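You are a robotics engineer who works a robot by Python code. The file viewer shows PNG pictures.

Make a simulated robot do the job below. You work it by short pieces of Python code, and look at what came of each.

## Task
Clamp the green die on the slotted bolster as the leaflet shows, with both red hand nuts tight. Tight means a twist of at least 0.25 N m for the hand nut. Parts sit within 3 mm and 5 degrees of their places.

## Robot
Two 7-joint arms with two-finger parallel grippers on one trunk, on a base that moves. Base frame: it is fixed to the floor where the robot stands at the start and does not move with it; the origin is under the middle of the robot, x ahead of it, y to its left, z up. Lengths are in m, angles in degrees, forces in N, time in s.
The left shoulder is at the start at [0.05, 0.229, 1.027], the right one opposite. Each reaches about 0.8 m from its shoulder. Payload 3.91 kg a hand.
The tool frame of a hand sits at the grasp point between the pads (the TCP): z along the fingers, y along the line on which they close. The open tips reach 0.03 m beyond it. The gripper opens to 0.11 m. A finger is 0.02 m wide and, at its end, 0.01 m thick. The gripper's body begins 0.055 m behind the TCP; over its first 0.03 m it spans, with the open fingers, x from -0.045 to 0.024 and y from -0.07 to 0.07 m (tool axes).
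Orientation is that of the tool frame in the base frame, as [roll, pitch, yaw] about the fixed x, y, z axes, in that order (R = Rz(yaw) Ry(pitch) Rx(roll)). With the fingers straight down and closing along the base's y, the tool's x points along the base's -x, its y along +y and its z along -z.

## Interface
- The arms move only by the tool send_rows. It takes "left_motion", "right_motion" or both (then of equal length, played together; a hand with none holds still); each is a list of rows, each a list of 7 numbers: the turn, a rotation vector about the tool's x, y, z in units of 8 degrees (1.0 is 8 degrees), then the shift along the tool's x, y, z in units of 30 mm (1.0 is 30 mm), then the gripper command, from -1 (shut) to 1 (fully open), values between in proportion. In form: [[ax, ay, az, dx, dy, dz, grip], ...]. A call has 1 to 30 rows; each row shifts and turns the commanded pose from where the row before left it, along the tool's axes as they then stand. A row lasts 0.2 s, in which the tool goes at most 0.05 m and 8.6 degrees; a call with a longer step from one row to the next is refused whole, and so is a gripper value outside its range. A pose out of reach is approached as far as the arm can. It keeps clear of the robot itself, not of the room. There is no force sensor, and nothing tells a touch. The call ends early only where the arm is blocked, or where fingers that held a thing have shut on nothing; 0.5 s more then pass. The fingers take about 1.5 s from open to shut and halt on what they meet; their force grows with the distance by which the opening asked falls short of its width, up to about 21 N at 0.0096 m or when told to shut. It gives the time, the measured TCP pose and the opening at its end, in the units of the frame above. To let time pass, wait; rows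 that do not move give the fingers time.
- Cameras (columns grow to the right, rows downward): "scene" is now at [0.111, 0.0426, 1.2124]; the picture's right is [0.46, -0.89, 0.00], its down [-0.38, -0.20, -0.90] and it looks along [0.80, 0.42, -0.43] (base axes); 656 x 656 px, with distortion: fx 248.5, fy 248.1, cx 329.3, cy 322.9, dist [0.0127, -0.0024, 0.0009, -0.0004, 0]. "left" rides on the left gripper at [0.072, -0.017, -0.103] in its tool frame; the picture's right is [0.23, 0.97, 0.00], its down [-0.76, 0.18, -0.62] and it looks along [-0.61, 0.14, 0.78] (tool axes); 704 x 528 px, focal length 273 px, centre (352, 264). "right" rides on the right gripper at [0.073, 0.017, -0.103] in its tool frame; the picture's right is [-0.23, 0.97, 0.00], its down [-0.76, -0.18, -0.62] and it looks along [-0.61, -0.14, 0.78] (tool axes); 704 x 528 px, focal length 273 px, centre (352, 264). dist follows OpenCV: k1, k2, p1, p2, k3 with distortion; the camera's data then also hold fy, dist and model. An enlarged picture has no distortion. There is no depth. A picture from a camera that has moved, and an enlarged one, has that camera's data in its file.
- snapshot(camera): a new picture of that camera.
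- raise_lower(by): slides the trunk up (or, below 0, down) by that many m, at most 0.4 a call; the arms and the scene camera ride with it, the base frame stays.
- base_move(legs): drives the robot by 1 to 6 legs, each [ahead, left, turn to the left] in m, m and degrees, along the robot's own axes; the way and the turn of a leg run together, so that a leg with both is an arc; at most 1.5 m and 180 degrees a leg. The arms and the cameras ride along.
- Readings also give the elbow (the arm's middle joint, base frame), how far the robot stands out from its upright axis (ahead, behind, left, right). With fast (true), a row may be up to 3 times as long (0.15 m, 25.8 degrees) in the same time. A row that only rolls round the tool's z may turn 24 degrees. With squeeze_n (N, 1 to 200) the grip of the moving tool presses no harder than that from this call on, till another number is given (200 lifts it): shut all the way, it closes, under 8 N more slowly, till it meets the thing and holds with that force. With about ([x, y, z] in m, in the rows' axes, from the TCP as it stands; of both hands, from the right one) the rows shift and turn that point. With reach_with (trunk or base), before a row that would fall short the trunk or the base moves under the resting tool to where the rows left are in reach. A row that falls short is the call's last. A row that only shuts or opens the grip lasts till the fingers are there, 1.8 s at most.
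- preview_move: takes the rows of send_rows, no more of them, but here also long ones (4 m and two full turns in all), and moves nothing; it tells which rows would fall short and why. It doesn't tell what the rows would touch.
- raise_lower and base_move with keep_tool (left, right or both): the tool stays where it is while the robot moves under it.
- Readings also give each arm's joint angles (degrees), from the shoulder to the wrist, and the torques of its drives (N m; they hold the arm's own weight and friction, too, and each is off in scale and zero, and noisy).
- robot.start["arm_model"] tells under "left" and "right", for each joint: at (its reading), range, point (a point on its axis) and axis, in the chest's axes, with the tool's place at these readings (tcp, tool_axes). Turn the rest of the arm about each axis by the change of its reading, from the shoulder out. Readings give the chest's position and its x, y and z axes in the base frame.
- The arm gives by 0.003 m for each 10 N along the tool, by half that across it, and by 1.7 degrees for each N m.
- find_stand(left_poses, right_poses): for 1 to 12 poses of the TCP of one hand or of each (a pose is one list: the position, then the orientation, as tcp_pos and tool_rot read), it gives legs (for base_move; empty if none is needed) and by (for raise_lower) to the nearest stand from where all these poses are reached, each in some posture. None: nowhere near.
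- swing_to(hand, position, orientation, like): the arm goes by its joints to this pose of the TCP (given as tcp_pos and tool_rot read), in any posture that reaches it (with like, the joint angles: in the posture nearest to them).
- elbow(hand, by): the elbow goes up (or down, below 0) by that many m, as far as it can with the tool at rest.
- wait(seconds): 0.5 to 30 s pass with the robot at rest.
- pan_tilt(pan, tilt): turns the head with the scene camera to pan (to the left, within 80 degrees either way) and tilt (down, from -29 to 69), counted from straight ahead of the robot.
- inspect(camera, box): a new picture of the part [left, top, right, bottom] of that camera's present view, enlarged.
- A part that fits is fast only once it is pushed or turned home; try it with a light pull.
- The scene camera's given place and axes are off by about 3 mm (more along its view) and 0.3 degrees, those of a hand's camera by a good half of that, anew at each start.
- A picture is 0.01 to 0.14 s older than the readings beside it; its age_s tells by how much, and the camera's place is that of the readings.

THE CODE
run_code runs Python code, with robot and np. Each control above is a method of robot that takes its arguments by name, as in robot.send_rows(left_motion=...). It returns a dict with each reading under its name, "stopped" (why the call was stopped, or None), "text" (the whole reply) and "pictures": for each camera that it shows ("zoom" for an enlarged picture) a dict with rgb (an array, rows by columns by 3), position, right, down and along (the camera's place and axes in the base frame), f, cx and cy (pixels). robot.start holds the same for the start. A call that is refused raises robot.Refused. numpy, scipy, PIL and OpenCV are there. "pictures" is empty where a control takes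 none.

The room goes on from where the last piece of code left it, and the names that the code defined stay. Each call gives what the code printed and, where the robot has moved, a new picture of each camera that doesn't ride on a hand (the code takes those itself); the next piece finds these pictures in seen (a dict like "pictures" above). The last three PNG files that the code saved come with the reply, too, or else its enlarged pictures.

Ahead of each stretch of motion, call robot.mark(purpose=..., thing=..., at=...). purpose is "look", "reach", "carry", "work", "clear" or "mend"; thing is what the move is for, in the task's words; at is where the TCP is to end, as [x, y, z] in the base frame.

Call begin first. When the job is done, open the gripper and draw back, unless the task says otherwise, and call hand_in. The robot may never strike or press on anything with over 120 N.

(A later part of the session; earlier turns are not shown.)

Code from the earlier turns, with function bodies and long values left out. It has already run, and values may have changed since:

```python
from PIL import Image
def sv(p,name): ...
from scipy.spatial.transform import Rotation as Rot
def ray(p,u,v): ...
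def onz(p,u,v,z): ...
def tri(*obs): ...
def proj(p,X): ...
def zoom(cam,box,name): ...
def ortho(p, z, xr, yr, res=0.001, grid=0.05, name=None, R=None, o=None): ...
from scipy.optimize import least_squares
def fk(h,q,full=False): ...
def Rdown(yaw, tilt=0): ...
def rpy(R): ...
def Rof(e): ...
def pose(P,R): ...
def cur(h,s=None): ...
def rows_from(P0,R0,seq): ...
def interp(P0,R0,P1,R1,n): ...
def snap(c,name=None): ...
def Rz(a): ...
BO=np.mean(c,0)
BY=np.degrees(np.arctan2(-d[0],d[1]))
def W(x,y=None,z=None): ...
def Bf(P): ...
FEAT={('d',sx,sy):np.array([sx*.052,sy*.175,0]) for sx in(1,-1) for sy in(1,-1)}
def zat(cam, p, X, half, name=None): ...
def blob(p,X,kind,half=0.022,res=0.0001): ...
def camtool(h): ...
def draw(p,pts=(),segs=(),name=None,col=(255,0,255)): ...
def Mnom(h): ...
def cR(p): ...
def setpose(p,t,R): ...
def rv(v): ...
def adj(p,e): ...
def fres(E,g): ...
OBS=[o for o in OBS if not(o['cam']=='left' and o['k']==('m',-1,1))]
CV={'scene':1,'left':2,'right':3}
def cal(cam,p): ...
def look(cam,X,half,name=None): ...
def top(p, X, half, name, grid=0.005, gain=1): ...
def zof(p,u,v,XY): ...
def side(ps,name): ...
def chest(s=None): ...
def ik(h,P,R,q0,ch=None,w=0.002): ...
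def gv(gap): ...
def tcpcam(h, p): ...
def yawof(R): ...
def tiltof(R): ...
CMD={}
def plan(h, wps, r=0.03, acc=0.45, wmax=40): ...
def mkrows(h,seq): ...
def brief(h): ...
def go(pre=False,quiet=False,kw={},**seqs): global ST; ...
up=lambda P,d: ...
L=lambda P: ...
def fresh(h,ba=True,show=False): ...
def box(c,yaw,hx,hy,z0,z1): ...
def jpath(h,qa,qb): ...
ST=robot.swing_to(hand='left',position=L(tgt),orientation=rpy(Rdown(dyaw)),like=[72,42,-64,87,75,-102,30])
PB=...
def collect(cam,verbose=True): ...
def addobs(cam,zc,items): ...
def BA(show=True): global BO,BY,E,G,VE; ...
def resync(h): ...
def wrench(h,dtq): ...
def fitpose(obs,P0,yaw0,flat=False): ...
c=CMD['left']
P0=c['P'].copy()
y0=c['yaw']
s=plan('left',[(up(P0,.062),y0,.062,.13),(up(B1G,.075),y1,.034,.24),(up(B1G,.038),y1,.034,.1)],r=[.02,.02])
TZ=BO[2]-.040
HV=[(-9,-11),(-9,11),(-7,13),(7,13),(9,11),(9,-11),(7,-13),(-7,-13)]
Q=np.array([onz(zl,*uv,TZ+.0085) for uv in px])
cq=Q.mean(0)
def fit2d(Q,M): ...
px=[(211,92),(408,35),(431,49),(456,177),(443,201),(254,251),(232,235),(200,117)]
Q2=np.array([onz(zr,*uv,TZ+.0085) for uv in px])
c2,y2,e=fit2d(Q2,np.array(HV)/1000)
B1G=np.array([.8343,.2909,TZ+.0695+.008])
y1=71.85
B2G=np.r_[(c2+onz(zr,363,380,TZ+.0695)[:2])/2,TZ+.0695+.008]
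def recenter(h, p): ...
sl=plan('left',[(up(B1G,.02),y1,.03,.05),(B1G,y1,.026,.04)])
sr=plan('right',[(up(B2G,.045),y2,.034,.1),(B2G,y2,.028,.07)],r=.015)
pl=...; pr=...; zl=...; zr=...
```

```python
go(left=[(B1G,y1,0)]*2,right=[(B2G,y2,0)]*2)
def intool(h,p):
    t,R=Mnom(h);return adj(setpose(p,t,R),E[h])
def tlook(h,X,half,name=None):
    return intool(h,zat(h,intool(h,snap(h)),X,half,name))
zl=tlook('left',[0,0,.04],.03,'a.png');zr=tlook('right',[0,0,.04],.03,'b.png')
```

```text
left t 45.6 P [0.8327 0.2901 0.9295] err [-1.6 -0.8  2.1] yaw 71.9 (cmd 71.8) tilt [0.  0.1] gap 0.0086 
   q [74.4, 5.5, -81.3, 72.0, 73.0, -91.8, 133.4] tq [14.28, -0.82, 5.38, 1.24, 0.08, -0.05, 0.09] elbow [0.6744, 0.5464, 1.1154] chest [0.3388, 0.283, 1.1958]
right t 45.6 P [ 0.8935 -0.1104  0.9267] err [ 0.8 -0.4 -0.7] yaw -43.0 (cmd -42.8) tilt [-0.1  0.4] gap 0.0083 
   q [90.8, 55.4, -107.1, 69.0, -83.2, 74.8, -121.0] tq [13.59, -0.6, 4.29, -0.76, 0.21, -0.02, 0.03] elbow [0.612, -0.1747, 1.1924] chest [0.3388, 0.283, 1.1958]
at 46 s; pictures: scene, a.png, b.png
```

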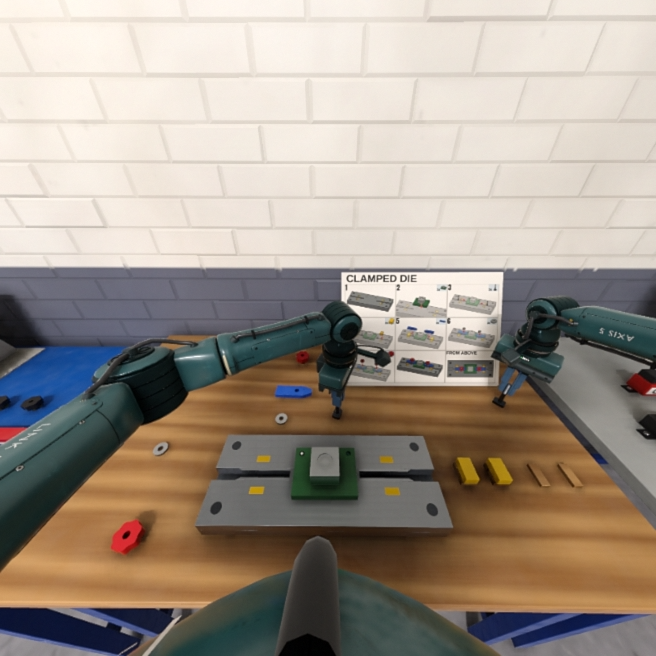

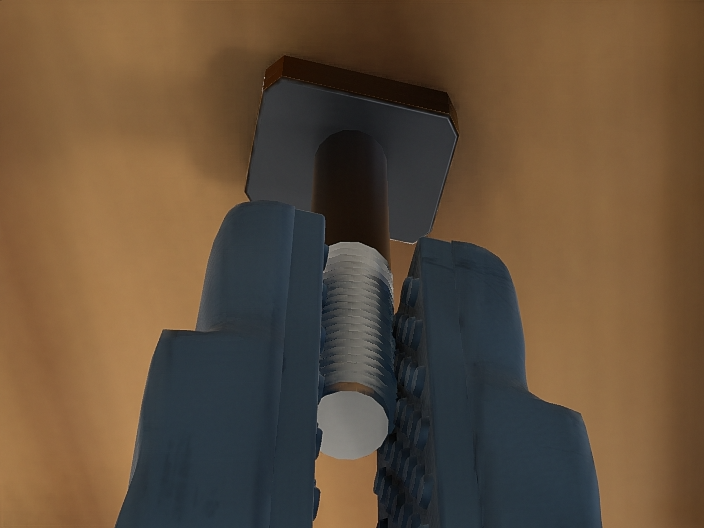

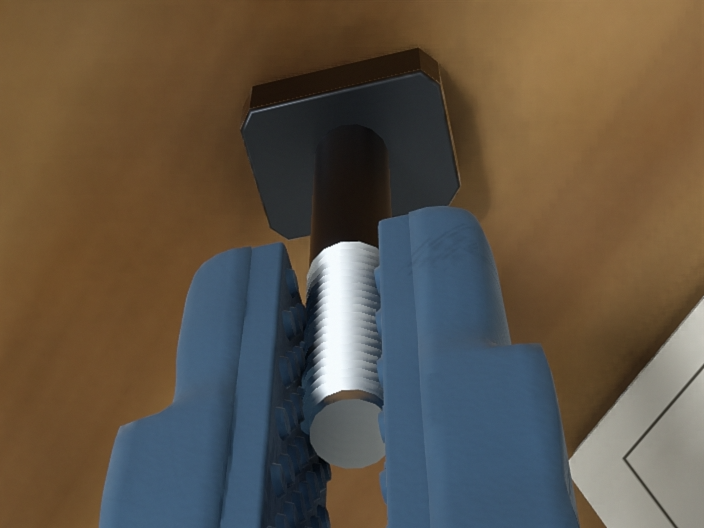

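```python
robot.mark(purpose='carry',thing='T-bolts',at=L(W(0,.176,.057)))
sl=plan('left',[(up(B1G,.08),y1,0,.12),(W(0,.176,.112),BY,0,.24),(W(0,.176,.083),BY,0,.07)],r=[.03,.02],acc=.35)
sr=plan('right',[(up(B2G,.08),y2,0,.12),(W(0,-.176,.112),BY,0,.19),(W(0,-.176,.083),BY,0,.07)],r=[.03,.02],acc=.35)
if go(pre=True,left=sl,right=sr):
    go(left=sl,right=sr)
    pl=fresh('left');pr=fresh('right');fresh('scene',show=True)
    zl=look('left',W(0,.176,.025),.035);zr=look('right',W(0,-.176,.025),.035)
    sL=look('scene',W(0,.176,.02),.035);sR=look('scene',W(0,-.176,.02),.035)
    sv(zl,'a.png');sv(zr,'b.png');side([sL,sR],'c.png')
```

```text
16 rows: every row is in reach
left t 49.3 P [0.6694 0.4823 0.9743] err [-1.  -1.9  1.2] yaw 3.3 (cmd 3.3) tilt [-0.   0.1] gap 0.0086 
   q [72.4, 52.3, -77.6, 129.2, 80.5, -95.5, 75.0] tq [9.81, 0.71, 5.51, 0.13, 0.12, -0.04, 0.05] elbow [0.5567, 0.7595, 1.1383] chest [0.3384, 0.2827, 1.1984]
right t 49.3 P [0.6922 0.1331 0.9746] err [1.9 0.4 1.5] yaw 3.3 (cmd 3.3) tilt [0.4 0. ] gap 0.0083 
   q [99.2, 50.5, -107.3, 129.0, -92.1, 78.3, -101.8] tq [10.27, -0.22, 4.01, 0.4, -0.03, -0.07, 0.06] elbow [0.6246, -0.1559, 1.2237] chest [0.3384, 0.2827, 1.1984]
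left 3 feats; tcp by camera [0.6696 0.4831 0.9741] vs cmd [-0.7 -1.1  1. ] yaw 3.31 tilt [0.1 0.1]
right 3 feats; tcp by camera [0.6922 0.1325 0.9748] vs cmd [ 1.9 -0.2  1.7] yaw 3.20 tilt [ 0.3  -0.03]
B [0.6804 0.3087 0.8897] 3.209 sd [0.4335 0.3013 0.759  1.0087]
{'scene': array([ 4.9, -0.6,  2.7,  2.9, -1.1, -0.2]), 'left': array([ 0.8,  1.4, -1.4, -3. ,  0.2,  1.1]), 'right': array([ 0.4, -2.4, -1.4, -1.5, -0.8,  2. ])} [ 0.0097  0.0558  0.0297  0.0231 -0.0641  0.0462  0.0253]
res 1.6 0.25 fing 1.6
[[ 0.2 -0.6  0.   0.9  0.2 -0.8]
 [ 0.6  0.1 -0.7 -0.   0.6 -0.2]
 [-0.8  0.6  0.9 -0.9 -1.3  0.1]
 [ 0.1 -0.1 -0.1  0.1 -0.   0. ]]
at 49 s; pictures: scene, a.png, b.png, c.png
```

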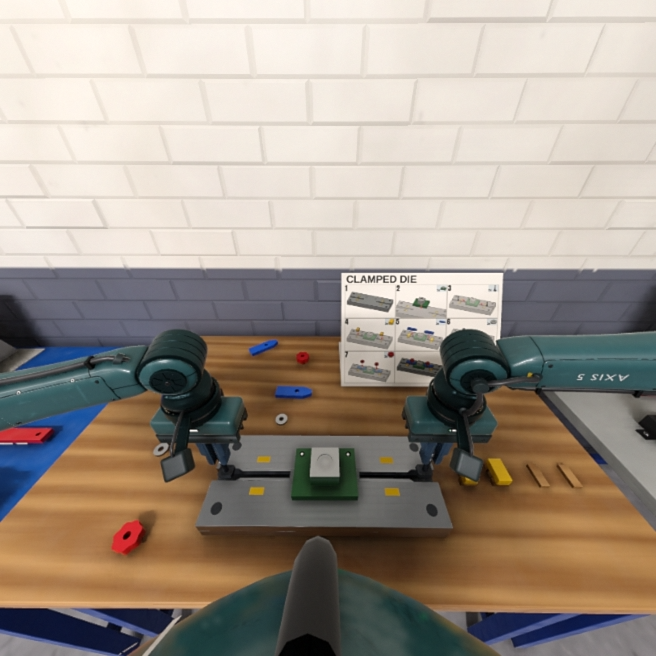

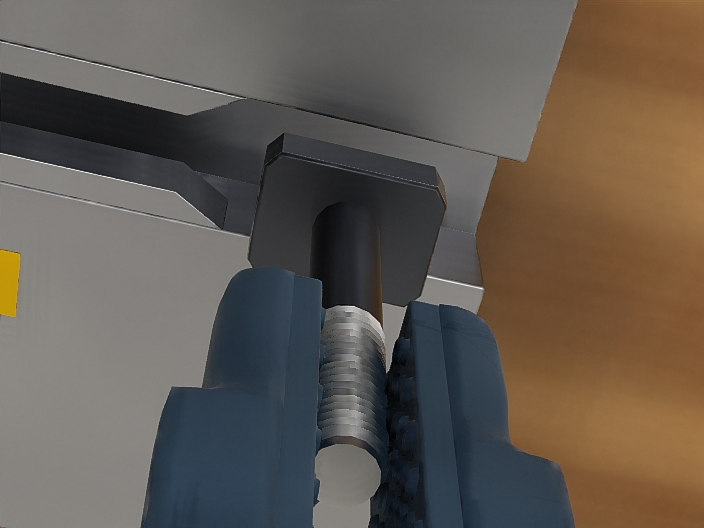

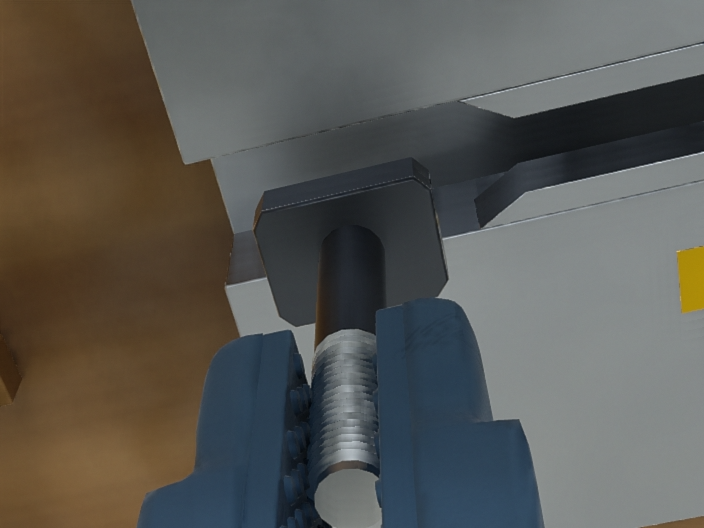

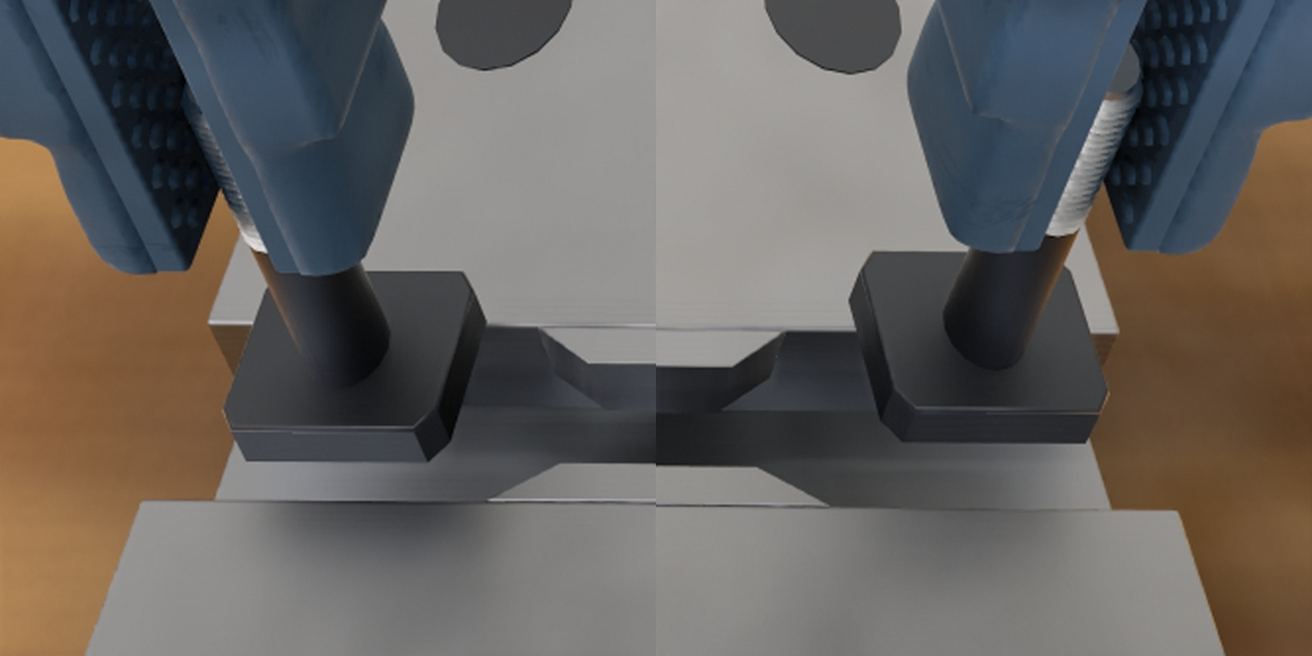

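```python
for n,p,uv in(('L wideF',zl,(526,161)),('L wideB',zl,(484,288)),('L tapF',zl,(187,116)),('L tapB',zl,(176,191)),('R wideF',zr,(184,164)),('R wideB',zr,(225,285)),('R tapF',zr,(512,119)),('R tapB',zr,(526,191)),
   ('sL wideF',sL,(141,501)),('sL wideB',sL,(208,322)),('sL tapF',sL,(560,463)),('sL tapB',sL,(588,363)),('sR wideF',sR,(1179-656,511)),('sR wideB',sR,(1119-656,333)),('sR tapF',sR,(757-656,467)),('sR tapB',sR,(733-656,367))):
    print(n,(Bf(onz(p,*uv,BO[2]))*1000).round(2))
def bv(x,y,z): return np.array([{9:9.15,7:7.0}[abs(x)]*np.sign(x),{11:10.8,13:12.85}[abs(y)]*np.sign(y),z])/1000
obL=[(zl,bv(-9,-11,0),(284,132)),(zl,bv(-9,11,0),(434,166)),(zl,bv(-9,-11,8.5),(282,153)),(zl,bv(-9,11,8.5),(438,188)),(zl,bv(-7,13,8.5),(446,205)),(zl,bv(7,13,8.5),(420,296)),(zl,bv(7,-13,8.5),(248,258)),(zl,(0,0,.0695),(348,474)),
 (sL,bv(-9,11,0),(247,461)),(sL,bv(-9,-11,0),(428,462)),(sL,bv(-9,11,8.5),(231,428)),(sL,bv(-9,-11,8.5),(415,430)),(sL,bv(9,-11,8.5),(464,272)),(sL,bv(-7,13,8.5),(222,409))]
obR=[(zr,bv(-9,-11,0),(265,191)),(zr,bv(-9,11,0),(411,157)),(zr,bv(-9,-11,8.5),(263,211)),(zr,bv(-9,11,8.5),(414,177)),(zr,bv(-7,-13,8.5),(253,229)),(zr,bv(7,13,8.5),(448,279)),(zr,bv(9,-11,8.5),(296,326)),(zr,(0,0,.0695),(347,499)),
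 (sR,bv(-9,11,0),(902-656,442)),(sR,bv(-9,-11,0),(1085-656,443)),(sR,bv(-9,11,8.5),(914-656,409)),(sR,bv(-9,-11,8.5),(1099-656,411)),(sR,bv(9,11,8.5),(872-656,251)),(sR,bv(-7,-13,8.5),(1109-656,392))]
bL=fitpose(obL,W(0,.176,.005),BY);bR=fitpose(obR,W(0,-.176,.005),BY)
for b in(bL,bR): print(Bf(b[0])*1000,b[1]-BY,b[2],b[3])
a=onz(sL,208,322,BO[2])
a=onz(zl,484,288,BO[2]);print(Bf(zof(zl,476,234,a)))
a=onz(zr,225,285,BO[2]);print(Bf(zof(zr,233,234,a)))
a=onz(zr,526,191,BO[2]);print(Bf(zof(zr,519,162,a)))
a=onz(zl,176,191,BO[2]);print(Bf(zof(zl,184,162,a)))
```

```text
L wideF [-10.69 199.78   0.  ]
L wideB [ 10.19 199.6    0.  ]
L tapF [ -5.85 150.     0.  ]
L tapB [  5.59 150.06   0.  ]
R wideF [ -10.49 -199.83    0.  ]
R wideB [  10.02 -199.59    0.  ]
R tapF [  -5.79 -150.31    0.  ]
R tapB [   5.63 -149.89    0.  ]
sL wideF [-10.67 199.68   0.  ]
sL wideB [ 10.29 199.55   0.  ]
sL tapF [ -5.98 149.99   0.  ]
sL tapB [  5.72 150.02   0.  ]
sR wideF [ -10.63 -199.89   -0.  ]
sR wideB [  10.01 -199.62    0.  ]
sR tapF [  -6.05 -150.02    0.  ]
sR tapB [   5.57 -150.      0.  ]
[  0.1404 174.8544   5.9487] 0.02642685277775092 [-0.4321  0.0232] 1.3728277524266141
[   2.0047 -176.4895    8.9006] 0.05283723628833892 [ 0.3603 -0.3935] 1.6635722996352802
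[ 0.0101  0.1999 -0.0205]
[ 0.0099 -0.1997 -0.0197]
[ 0.0056 -0.1497 -0.0119]
[ 0.0056  0.1501 -0.0118]
at 49 s; pictures: none, as the robot has not moved
```

```python
def lower(h,b,Y):
    c=CMD[h];dl=W(-.0002,Y,-.0210)-b[0];yy=c['yaw']+BY-b[1]
    return plan(h,[(c['P']+[dl[0],dl[1],-(Bf(b[0])[2]-.003)],yy,0,.015),(c['P']+dl,yy,0,.025)],r=.001,acc=.08)
sl=lower('left',bL,.175);sr=lower('right',bR,-.176)
tqL=np.array(ST['left_joint torques']);tqR=np.array(ST['right_joint torques'])
def held(h,p,X):
    P,R=tcpcam(h,p);return R.T@(X-P)
hL=held('left',pl,bL[0]);hR=held('right',pr,bR[0]);print(hL,hR)
go(left=sl,right=sr)
pl=fresh('left');pr=fresh('right')
def where(h,p,x):
    P,R=tcpcam(h,p);return P+R@x
print(Bf(where('left',pl,hL))*1000,Bf(where('right',pr,hR))*1000)
print(wrench('left',np.array(ST['left_joint torques'])-tqL),wrench('right',np.array(ST['right_joint torques'])-tqR))
zl=look('left',W(0,.176,.005),.035,'a.png');zr=look('right',W(0,-.176,.005),.035,'b.png')
```

```text
[-0.0012  0.0001  0.0789] [0.0004 0.0001 0.0762]
left t 51.9 P [0.6702 0.4819 0.9485] err [ 0.2 -2.4  2.4] yaw 3.3 (cmd 3.2) tilt [-0.   0.1] gap 0.0086 
   q [69.3, 52.1, -79.7, 128.1, 76.1, -92.9, 74.3] tq [10.06, 1.03, 5.65, 0.89, 0.08, -0.17, 0.09] elbow [0.5549, 0.7576, 1.1294] chest [0.3374, 0.2838, 1.1967]
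right t 51.9 P [0.6883 0.1326 0.9505] err [ 0.2 -0.5  7.3] yaw 3.2 (cmd 3.2) tilt [0.2 0.3] gap 0.009 
   q [95.8, 50.0, -108.9, 128.6, -96.3, 76.0, -100.9] tq [6.79, -0.52, 1.14, -2.08, -1.05, -0.23, 0.02] elbow [0.6278, -0.1551, 1.2136] chest [0.3374, 0.2838, 1.1967]
left 3 feats; tcp by camera [0.6696 0.4827 0.948 ] vs cmd [-0.4 -1.6  1.9] yaw 3.34 tilt [0.16 0.07]
right 3 feats; tcp by camera [0.6886 0.1337 0.9506] vs cmd [0.4 0.5 7.4] yaw 3.24 tilt [0.22 0.25]
[  0.4241 174.3924 -20.6261] [  -1.8085 -174.8747  -15.3346]
[-0.3713  0.5958  1.4788] [  5.7375   0.3242 -15.8232]
at 52 s; pictures: scene, a.png, b.png
```

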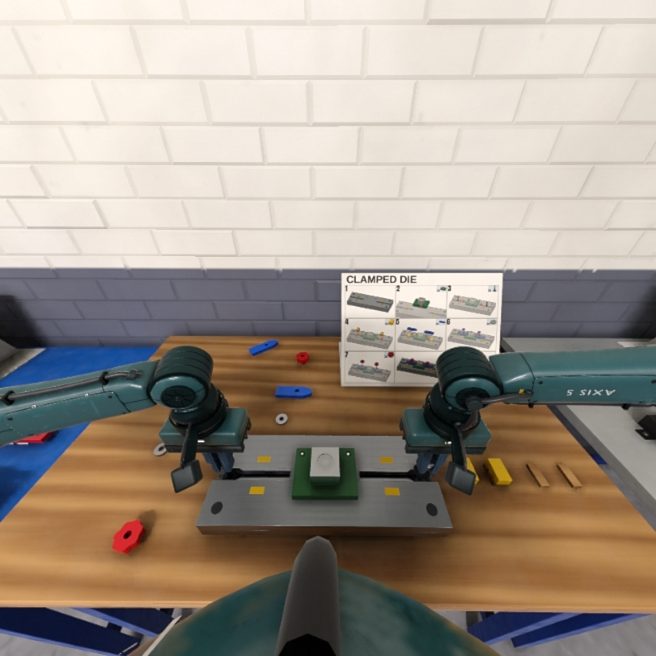

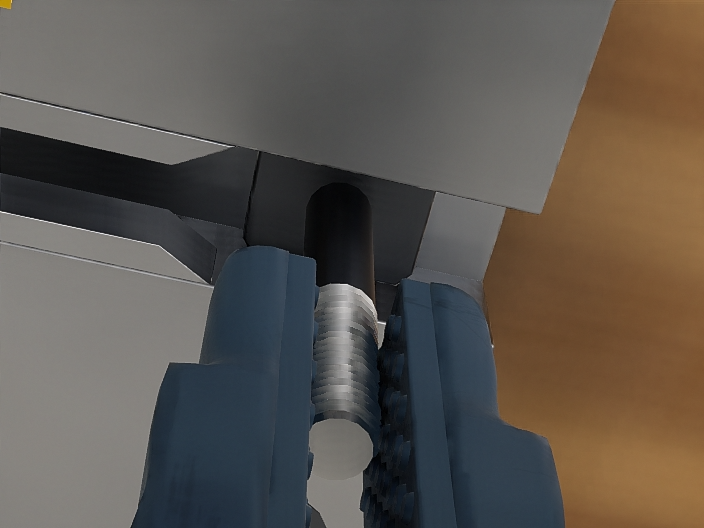

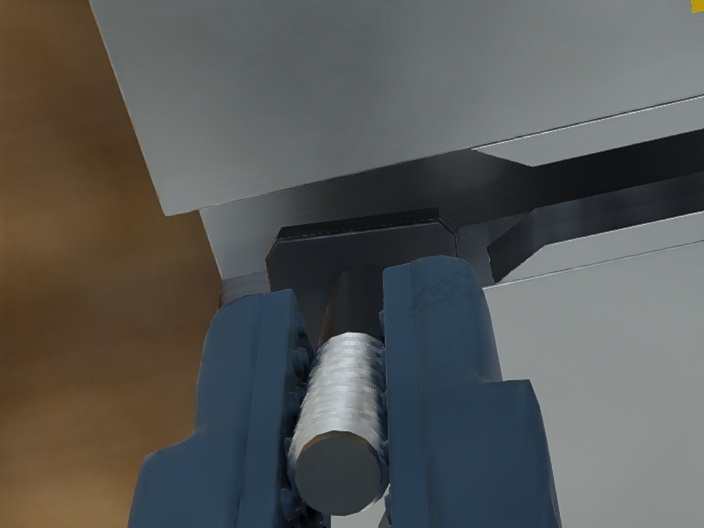

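```python
fresh('scene');sR=look('scene',W(0,-.176,.02),.035);Image.fromarray(np.clip(255*(sR['rgb']/255.)**.65,0,255).astype(np.uint8)).save('a.png')
zr=look('right',W(0,-.176,.025),.028);Image.fromarray(np.clip(255*(zr['rgb']/255.)**.6,0,255).astype(np.uint8)).save('b.png');print(ST['text'])
```

```text
time: 51.9
left_tcp_pos: [0.6702, 0.4819, 0.9485]
left_tool_rot: [179.9, 0.0, -176.7]
left_finger_gap: 0.0086
left_joint angles: [69.3, 52.1, -79.7, 128.1, 76.1, -92.9, 74.3]
left_joint torques: [10.06, 1.03, 5.65, 0.89, 0.08, -0.17, 0.09]
left_elbow: [0.5549, 0.7576, 1.1294]
right_tcp_pos: [0.6883, 0.1326, 0.9505]
right_tool_rot: [179.7, 0.2, -176.8]
right_finger_gap: 0.009
right_joint angles: [95.8, 50.0, -108.9, 128.6, -96.3, 76.0, -100.9]
right_joint torques: [6.79, -0.52, 1.14, -2.08, -1.05, -0.23, 0.02]
right_elbow: [0.6278, -0.1551, 1.2136]
left joints allow a turn about the tool's z of: [240.0, -100.0]
right joints allow a turn about the tool's z of: [270.0, -70.0]
trunk travel left (down, up): [-0.417, 0.086]
robot x, y, heading: [0.3372, 0.2868, 3.7]
stands out: [0.387, 0.295, 0.525, 0.52]
chest position: [0.3374, 0.2838, 1.1967]
chest axes: [[0.9981, 0.0622, 0.0013], [-0.0622, 0.9981, -0.0005], [-0.0014, 0.0004, 1.0]]
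head pan, tilt: [0.0, 34.0]
at 52 s; pictures: a.png, b.png
```

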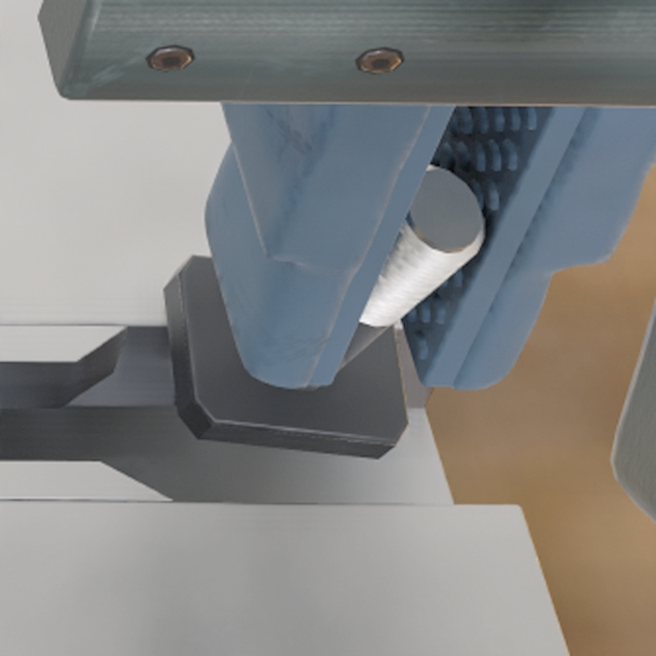

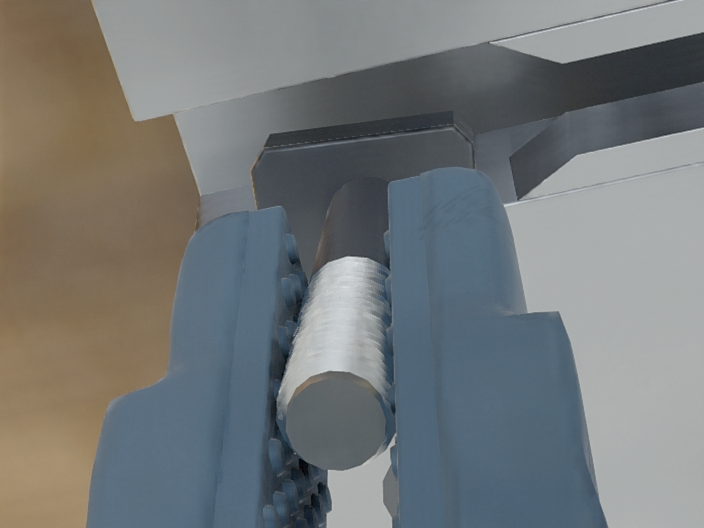

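```python
obR=[(sR,bv(-9,11,0),(199,439)),(sR,bv(-9,-11,0),(379,459)),(sR,bv(-9,11,8.5),(215,423)),(sR,bv(-9,-11,8.5),(394,444)),(sR,bv(-7,-13,8.5),(408,426)),(sR,bv(-7,13,8.5),(193,399)),(sR,bv(7,13,8.5),(178,273)),(sR,bv(9,11,8.5),(192,255)),(sR,bv(7,13,0),(163,291)),(sR,(0,0,.0695),(445,209)),
 (zr,bv(-9,-11,0),(269,135)),(zr,bv(-9,11,0),(452,110)),(zr,bv(-9,-11,8.5),(264,151)),(zr,bv(-9,11,8.5),(453,126)),(zr,bv(-7,-13,8.5),(251,174)),(zr,bv(-7,13,8.5),(473,146)),(zr,(0,0,.0695),(336,422))]
def fit6(obs,P0,R0):
    f=lambda x:np.concatenate([(proj(p,x[:3]+R0@rv(x[3:])@np.array(m))-uv)/p['f']*1000 for p,m,uv in obs])
    s=least_squares(f,np.r_[P0,0,0,0],x_scale=.001);return s.x[:3],R0@rv(s.x[3:]),np.abs(s.fun).max()
Pb,Rb,e=fit6(obR,W(0,-.176,0),Rz(BY));print(Bf(Pb)*1000,Rot.from_matrix(Rz(BY).T@Rb).as_euler('ZYX',degrees=True),Rot.from_matrix(Rz(BY).T@Rb).as_euler('YXZ',degrees=True),e)
Pt,Rt=tcpcam('right',pr);hR=Rt.T@(Pb-Pt);hRR=Rt.T@Rb;print(hR,hR+hRR@[0,0,.0695],Bf(Pt),Bf(CMD['right']['P']))
```

```text
[   5.8277 -175.0465   -0.2718] [ -5.0496 -13.1983   1.1862] [-13.2506   0.0303  -4.9159] 2.095254433244248
[-0.0073  0.      0.0611] [ 0.0083  0.0002 -0.0066] [-0.0018 -0.1753  0.0608] [-0.0022 -0.1758  0.0534]
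at 52 s; pictures: none, as the robot has not moved
```

```python
_Rdown=Rdown
def Rdown(yaw,tilt=0):
    return yaw if isinstance(yaw,np.ndarray) and yaw.ndim==2 else _Rdown(yaw,tilt)
def ease(t): t=np.clip(t,0,1);return t*t*(3-2*t)
c=CMD['right'];dR=Rz(BY)@Rb.T;rvv=Rot.from_matrix(dR).as_rotvec()
H0=c['P']+c['R']@hR;H1=W(-.0002-.0035,-.176,.0015);print(Bf(H0)*1000)
s=[]
for k in range(1,12):
    t=k/11;a=ease((t-.3)/.7);R=rv(rvv*a)@c['R'];Hh=H0+(H1-H0)*a
    Hh[2]=H0[2]+(H1[2]+.004-H0[2])*ease(t/.45)-.004*ease((t-.55)/.45)
    s.append((Hh-R@hR,R,0))
robot.mark(purpose='mend',thing='T-bolt',at=L(s[-1][0]))
if go(pre=True,right=s):
    go(right=s);pr=fresh('right');fresh('scene')
    Pt,Rt=tcpcam('right',pr);Pb=Pt+Rt@hR;Rb=Rt@hRR;print(Bf(Pb)*1000,Rot.from_matrix(Rz(BY).T@Rb).as_euler('YXZ',degrees=True))
    def boltseg(Pb,Rb):
        ring=lambda z:[Pb+Rb@bv(x,y,z) for x,y in HV+HV[:1]]
        return [ring(0),ring(8.5),[Pb+Rb@[.0041*np.cos(a),.0041*np.sin(a),.0695] for a in np.linspace(0,6.29,20)]]
    sR=look('scene',W(0,-.176,.02),.035);zr=look('right',W(0,-.176,.025),.028)
    draw(sR,segs=boltseg(Pb,Rb),name='a.png');draw(zr,segs=boltseg(Pb,Rb),name='b.png')
```

```text
[   5.1065 -175.8137   -7.681 ]
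11 rows: every row is in reach
Traceback (most recent call last):
  File "code52", line 14, in <module>
    go(right=s);pr=fresh('right');fresh('scene')
    ~~^^^^^^^^^
  File "code27", line 50, in go
    for h in seqs: brief(h)
                   ~~~~~^^^
  File "code27", line 36, in brief
    P,R=cur(h);print(h,'t',ST['time'],'P',P,'err',((P-CMD[h]['P'])*1000).round(1),'yaw %.1f (cmd %.1f)'%(yawof(R),CMD[h]['yaw']),'tilt',tiltof(R).round(1),'gap',ST[h+'_finger_gap'],'\n   q',ST[h+'_joint angles'],'tq',ST[h+'_joint torques'],'elbow',ST[h+'_elbow'],'chest',ST['chest position'])
                                                                                  ~~~~~~~~~~~~~~~~~~~~~^~~~~~~~~~~~~~~~~~~~~~~~~
TypeError: only length-1 arrays can be converted to Python scalars
at 54 s; pictures: scene
```

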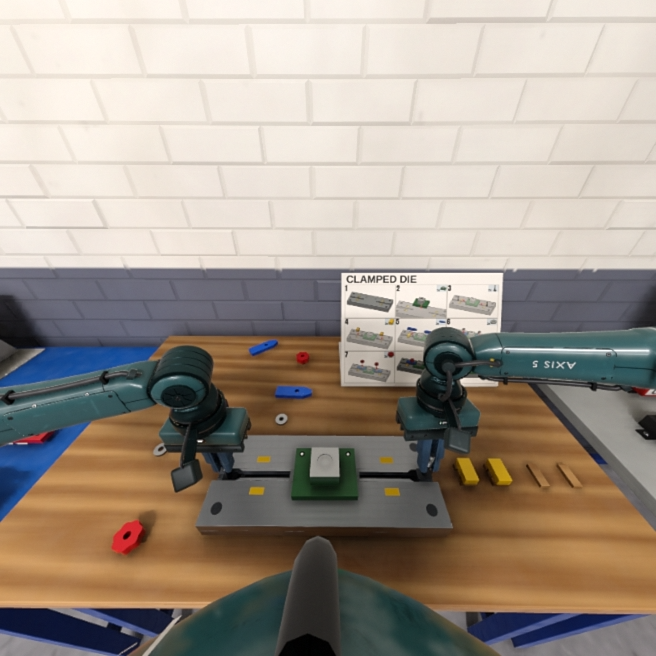

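```python
def brief(h):
    P,R=cur(h);print(h,'t',ST['time'],'P',P,'err',((P-CMD[h]['P'])*1000).round(1),'yaw %.1f (cmd %.1f)'%(yawof(R),yawof(CMD[h]['R'])),'tilt',tiltof(R).round(1),'gap',ST[h+'_finger_gap'],'\n   q',ST[h+'_joint angles'],'tq',ST[h+'_joint torques'],'elbow',ST[h+'_elbow'])
    for l in ST['text'].split('\n'):
        if 'reach' in l or 'short' in l or 'stopped' in l or 'block' in l: print('   !!',l)
brief('right');pr=fresh('right');fresh('scene')
Pt,Rt=tcpcam('right',pr);Pb=Pt+Rt@hR;Rb=Rt@hRR;print(Bf(Pb)*1000,Rot.from_matrix(Rz(BY).T@Rb).as_euler('YXZ',degrees=True))
def boltseg(Pb,Rb):
    ring=lambda z:[Pb+Rb@bv(x,y,z) for x,y in HV+HV[:1]]
    return [ring(0),ring(8.5),[Pb+Rb@[.0041*np.cos(a),.0041*np.sin(a),.0695] for a in np.linspace(0,6.29,20)]]
sR=look('scene',W(0,-.176,.02),.035);zr=look('right',W(0,-.176,.03),.028)
draw(sR,segs=boltseg(Pb,Rb),name='a.png');draw(zr,segs=boltseg(Pb,Rb),name='b.png')
```

```text
right t 54.3 P [0.6943 0.1323 0.9528] err [ 0.9 -1.6  0.4] yaw 8.1 (cmd 8.1) tilt [-12.7  -1.4] gap 0.009 
   q [94.3, 46.4, -106.9, 117.8, -81.6, 81.5, -115.6] tq [11.25, 0.13, 4.25, 0.28, 0.42, 0.12, -0.02] elbow [0.6452, -0.1392, 1.2122]
right 3 feats; tcp by camera [0.6957 0.133  0.9526] vs cmd [ 2.2 -0.8  0.2] yaw 8.09 tilt [-12.78  -1.38]
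[  -1.1936 -176.469     1.6033] [-0.0355  0.2504  0.0066]
at 54 s; pictures: a.png, b.png
```

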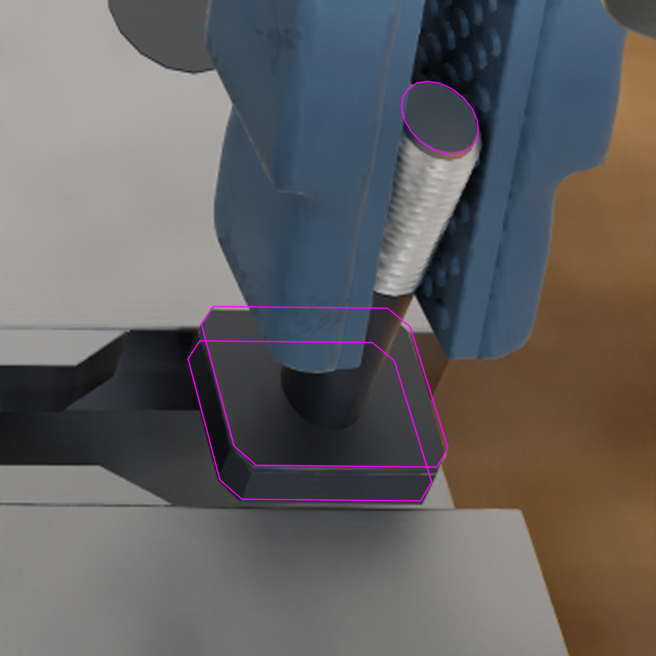

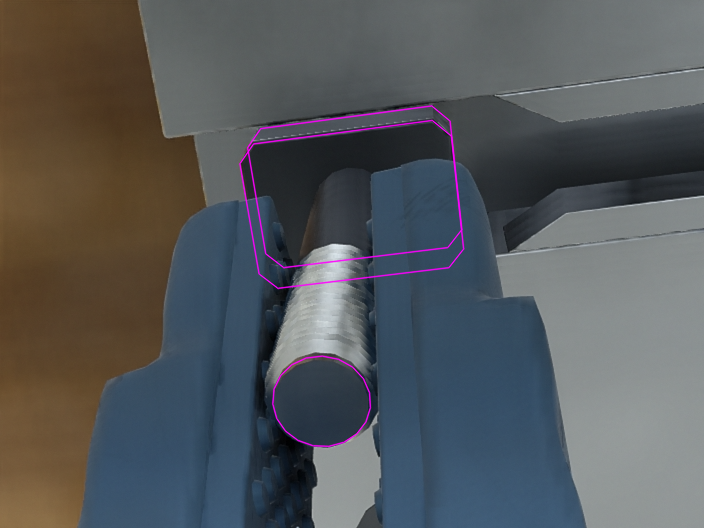

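```python
def nud(h,d,n=2,gap=None):
    c=CMD[h];return [(c['P']+Rz(BY)@np.array(d,float)*ease(k/n),c['yaw'],c['gap'] if gap is None else gap) for k in range(1,n+1)]
hR=hR+Rt.T@Rz(BY)@[-.0002,0,0]
tqR=np.array(ST['right_joint torques'])
go(right=nud('right',[.0012,0,-.0003],2));pr=fresh('right');print(Bf(where('right',pr,hR))*1000)
```

```text
right t 54.8 P [0.6942 0.1322 0.9526] err [-0.4 -1.7  0.5] yaw 8.1 (cmd 8.1) tilt [-12.7  -1.4] gap 0.009 
   q [94.3, 46.4, -106.9, 117.8, -81.6, 81.4, -115.5] tq [11.8, 0.07, 4.32, 0.73, 0.4, 0.06, 0.03] elbow [0.6452, -0.1392, 1.2122]
right 3 feats; tcp by camera [0.6955 0.1329 0.9526] vs cmd [ 0.9 -1.   0.4] yaw 8.02 tilt [-12.76  -1.39]
[  -1.5092 -176.6252    1.4935]
at 55 s; pictures: scene, 395_zoom.png, 396_zoom.png, 397_zoom.png
```

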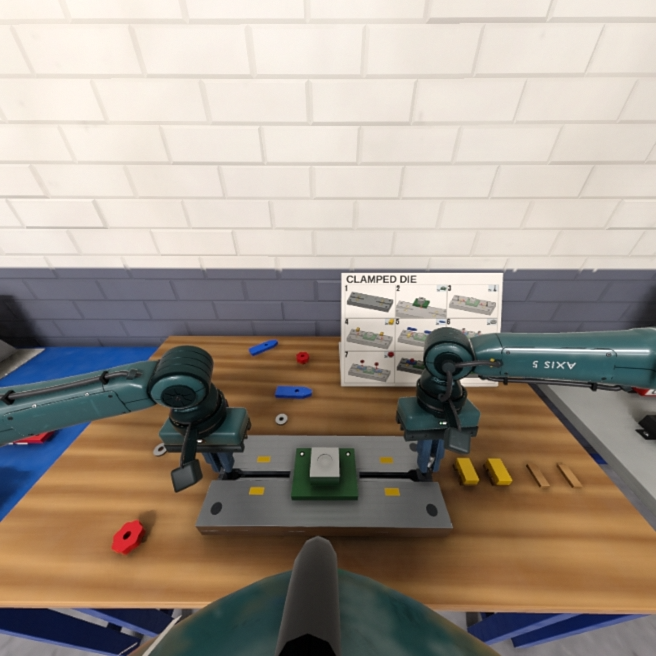

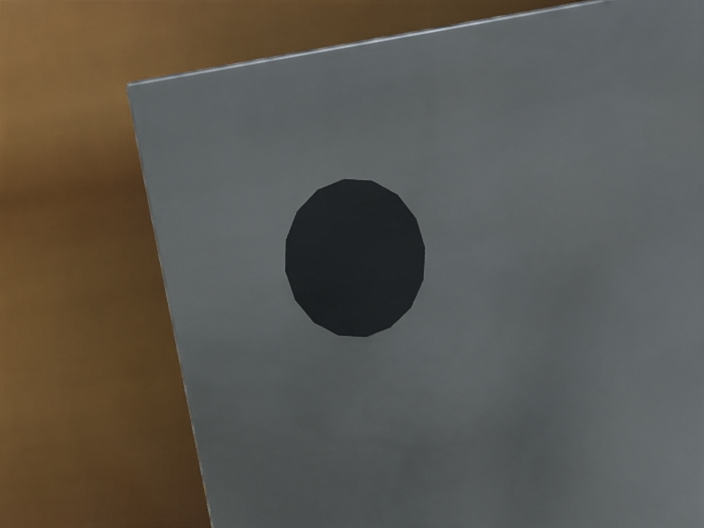

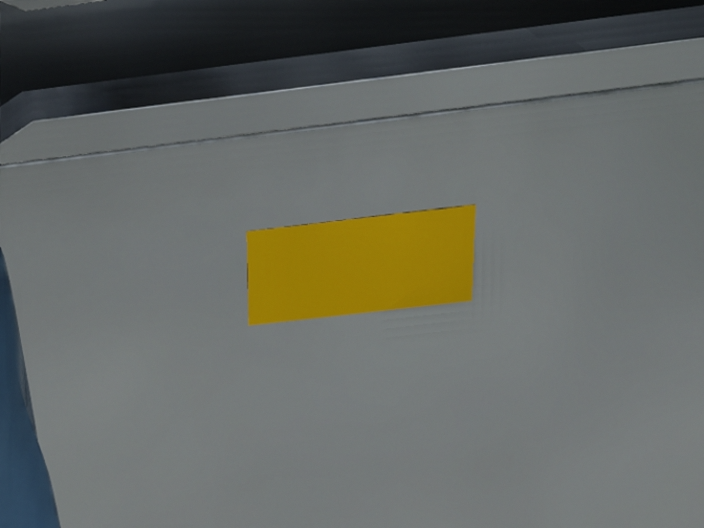

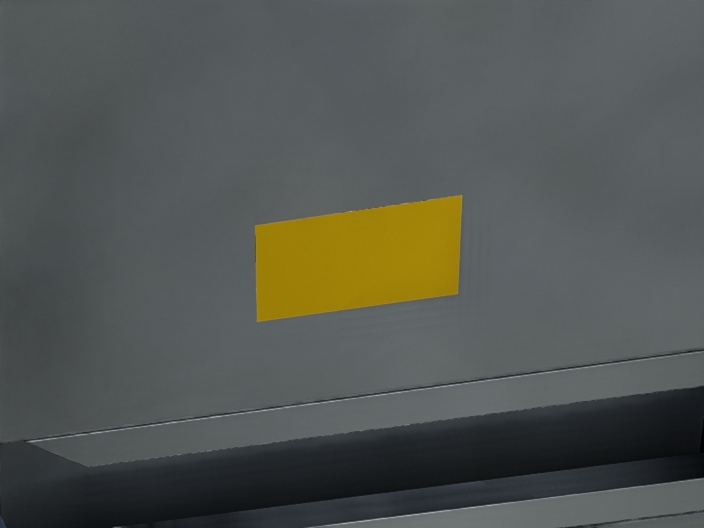

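```python
ST=robot.wait(seconds=1.2);brief('right');pr=fresh('right');print(Bf(where('right',pr,hR))*1000);brief('left');pl=fresh('left');print(Bf(where('left',pl,hL))*1000);sv(pr,'a.png')
```

```text
right t 56.0 P [0.6963 0.1344 0.9526] err [1.7 0.5 0.5] yaw 8.1 (cmd 8.1) tilt [-12.7  -1.4] gap 0.009 
   q [94.3, 46.2, -106.9, 117.6, -81.6, 81.4, -115.5] tq [11.66, 0.08, 4.37, 0.51, 0.4, 0.09, 0.01] elbow [0.6461, -0.1377, 1.2109]
right 3 feats; tcp by camera [0.6963 0.134  0.9525] vs cmd [1.7 0.1 0.4] yaw 8.07 tilt [-12.77  -1.44]
[  -0.5991 -175.5583    1.3   ]
left t 56.0 P [0.6707 0.4817 0.9484] err [ 0.7 -2.6  2.3] yaw 3.3 (cmd 3.2) tilt [-0.2  0.2] gap 0.0086 
   q [69.3, 52.0, -79.7, 128.0, 76.4, -93.0, 74.2] tq [10.44, 1.9, 5.67, 0.24, -0.39, 0.11, 0.1] elbow [0.5549, 0.7576, 1.1294]
left 4 feats; tcp by camera [0.6722 0.4811 0.9457] vs cmd [ 2.1 -3.2 -0.4] yaw 1.06 tilt [0.07 0.  ]
[  3.3067 172.4497 -23.7136]
at 56 s; pictures: scene, a.png
```

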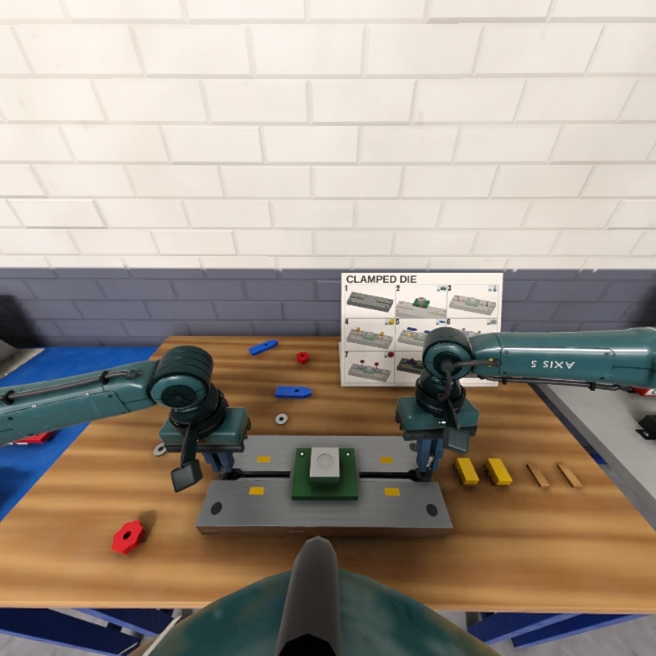

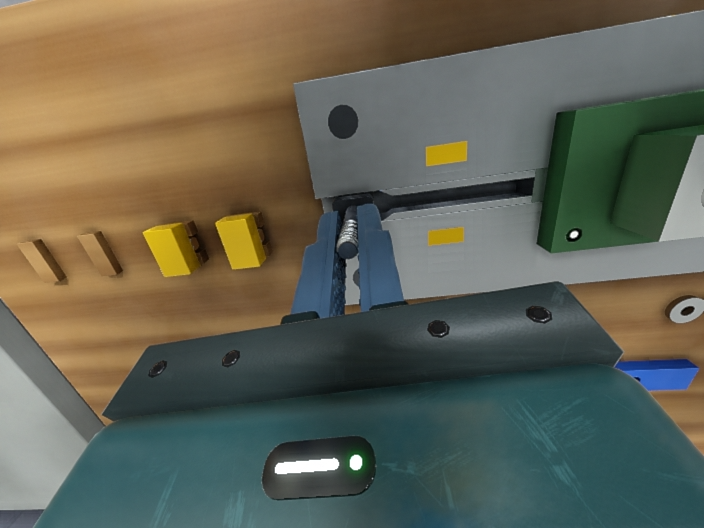

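```python
_collect=collect
def screen(out,cam):
    if not out: return out
    d=np.array([Bf(onz(adj(o['p'],E[cam]),*o['uv'],BO[2]))-FEAT[o['k']] for o in out]);m=np.median(d,0)
    ok=[(np.linalg.norm(x-m)<.0018 or len(out)<3) and np.linalg.norm(x)<.006 for x in d]
    bad={id(o) for o,k in zip(out,ok) if not k};OBS[:]=[o for o in OBS if id(o) not in bad]
    return [o for o,k in zip(out,ok) if k]
def collect(cam,verbose=0): return screen(_collect(cam,verbose),cam)
print(len(screen([o for o in OBS if o['vid']==CV['left']],'left')));BA()
print(Bf(where('right',cal('right',snap('right')),hR))*1000,Bf(where('left',cal('left',snap('left')),hL))*1000)
robot.mark(purpose='carry',thing='T-bolt',at=L(up(CMD['right']['P'],-.022)))
go(right=nud('right',[.0002,0,-.004],3));pr=fresh('right');print(Bf(where('right',pr,hR))*1000,wrench('right',np.array(ST['right_joint torques'])-tqR))
Pt,Rt=tcpcam('right',pr);zr=look('right',W(0,-.176,.03),.028);draw(zr,segs=boltseg(Pt+Rt@hR,Rt@hRR),name='a.png')
```

```text
3
B [0.6803 0.3088 0.8899] 3.216 sd [0.3616 0.213  0.7133 0.8362]
{'scene': array([ 4.8, -0.7,  2.6,  3. , -1.2, -0.3]), 'left': array([ 0.8,  1.4, -1.2, -3.2,  0.4,  1. ]), 'right': array([ 0.4, -2.4, -1.1, -1.2, -1.3,  1.6])} [ 0.0097  0.0557  0.0296  0.023  -0.0639  0.0462  0.0253]
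res 1.6 0.25 fing 1.6
[[ 0.   0.  -0.   0.  -0.  -0. ]
 [-0.2 -0.1  1.1 -0.1 -0.4 -0.6]
 [ 0.3  0.1  0.8 -0.3 -0.   0.3]
 [ 0.2  0.5  0.2 -0.6  0.2 -0. ]]
[  -0.6149 -175.5493    1.3653] [  0.4658 174.1897 -20.4767]
right t 57.1 P [0.6962 0.1326 0.9486] err [ 1.4 -1.3  0.5] yaw 8.1 (cmd 8.1) tilt [-12.7  -1.4] gap 0.009 
   q [93.8, 46.1, -107.1, 117.5, -82.1, 81.1, -115.5] tq [11.44, -0.54, 4.51, 0.24, 0.34, 0.0, 0.05] elbow [0.6434, -0.1347, 1.2082]
right 3 feats; tcp by camera [0.696  0.1337 0.9491] vs cmd [ 1.2 -0.2  1. ] yaw 8.06 tilt [-12.7   -1.58]
[  -0.8298 -176.0293   -1.9981] [0.5613 0.615  0.1074]
at 57 s; pictures: scene, a.png
```

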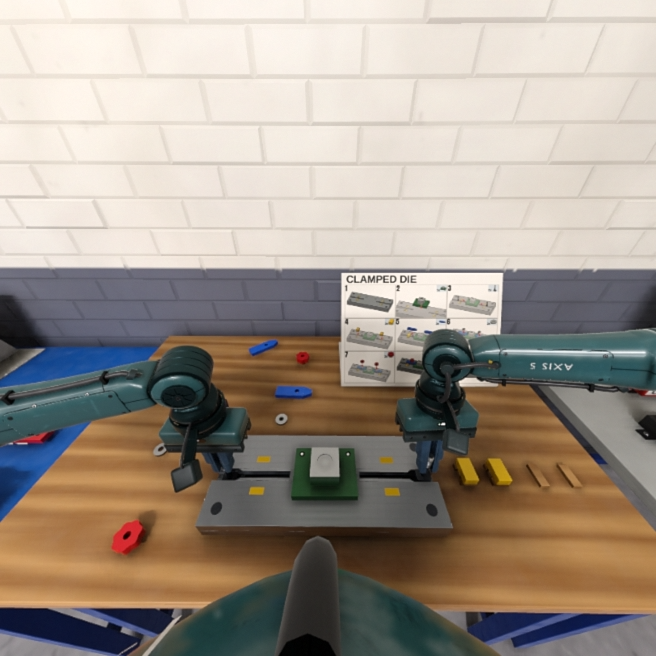

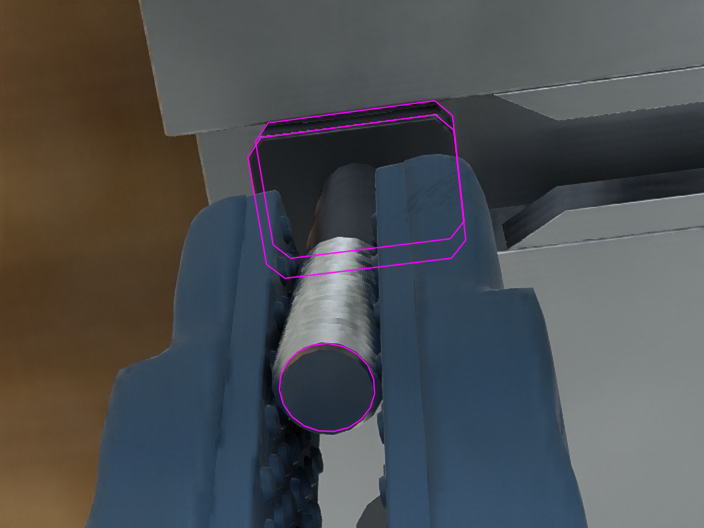

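```python
robot.mark(purpose='work',thing='T-bolts',at=L(W(0,.076,.058)))
c=CMD['left'];sl=plan('left',[(c['P']+Rz(BY)@[-.0004,-.004,-.0008],None,0,.012),(c['P']+Rz(BY)@[-.0005,-.020,-.0008],None,0,.015)],r=.002,acc=.08)
go(left=sl,right=nud('right',[.0003,0,-.0193],len(sl)))
def status(h,x,tq):
    p=fresh(h);print('   part at',(Bf(where(h,p,x))*1000).round(2),'force',wrench(h,np.array(ST[h+'_joint torques'])-tq).round(1));return p
pl=status('left',hL,tqL);pr=status('right',hR,tqR)
hLR=tcpcam('left',pl)[1].T@Rz(BY)
def showbolt(h,p,x,xR,name):
    Pt,Rt=tcpcam(h,p);z=look(h,Pt+Rt@x+[0,0,.035],.03);draw(z,segs=boltseg(Pt+Rt@x,Rt@xR)[1:],name=name);return z
zl=showbolt('left',pl,hL,hLR,'a.png');zr=showbolt('right',pr,hR,hRR,'b.png')
```

```text
left t 59.9 P [0.669  0.4629 0.9471] err [-1.6 -1.4  1.8] yaw 3.4 (cmd 3.2) tilt [0.2 0.2] gap 0.0086 
   q [68.9, 48.3, -80.2, 127.6, 75.1, -93.6, 77.4] tq [9.74, 1.74, 5.06, 1.09, 0.04, -0.15, 0.09] elbow [0.5679, 0.7475, 1.1219]
right t 59.9 P [0.6962 0.1333 0.9305] err [ 1.1 -0.6  1.7] yaw 8.1 (cmd 8.1) tilt [-12.8  -1.8] gap 0.009 
   q [92.3, 45.2, -109.2, 116.3, -84.2, 78.8, -115.8] tq [10.28, -0.05, 3.39, 0.41, -0.04, -0.31, -0.01] elbow [0.647, -0.1354, 1.2016]
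left 3 feats; tcp by camera [0.6694 0.4638 0.9477] vs cmd [-1.2 -0.5  2.4] yaw 3.39 tilt [0.24 0.11]
   part at [ -0.66 155.44 -21.02] force [-0.3  0.7 -0.2]
right 3 feats; tcp by camera [0.6969 0.1332 0.9313] vs cmd [ 1.8 -0.8  2.5] yaw 8.11 tilt [-12.84  -1.64]
   part at [  -0.15 -176.73  -19.7 ] force [ 1.5  1.3 -5.4]
at 60 s; pictures: scene, a.png, b.png
```

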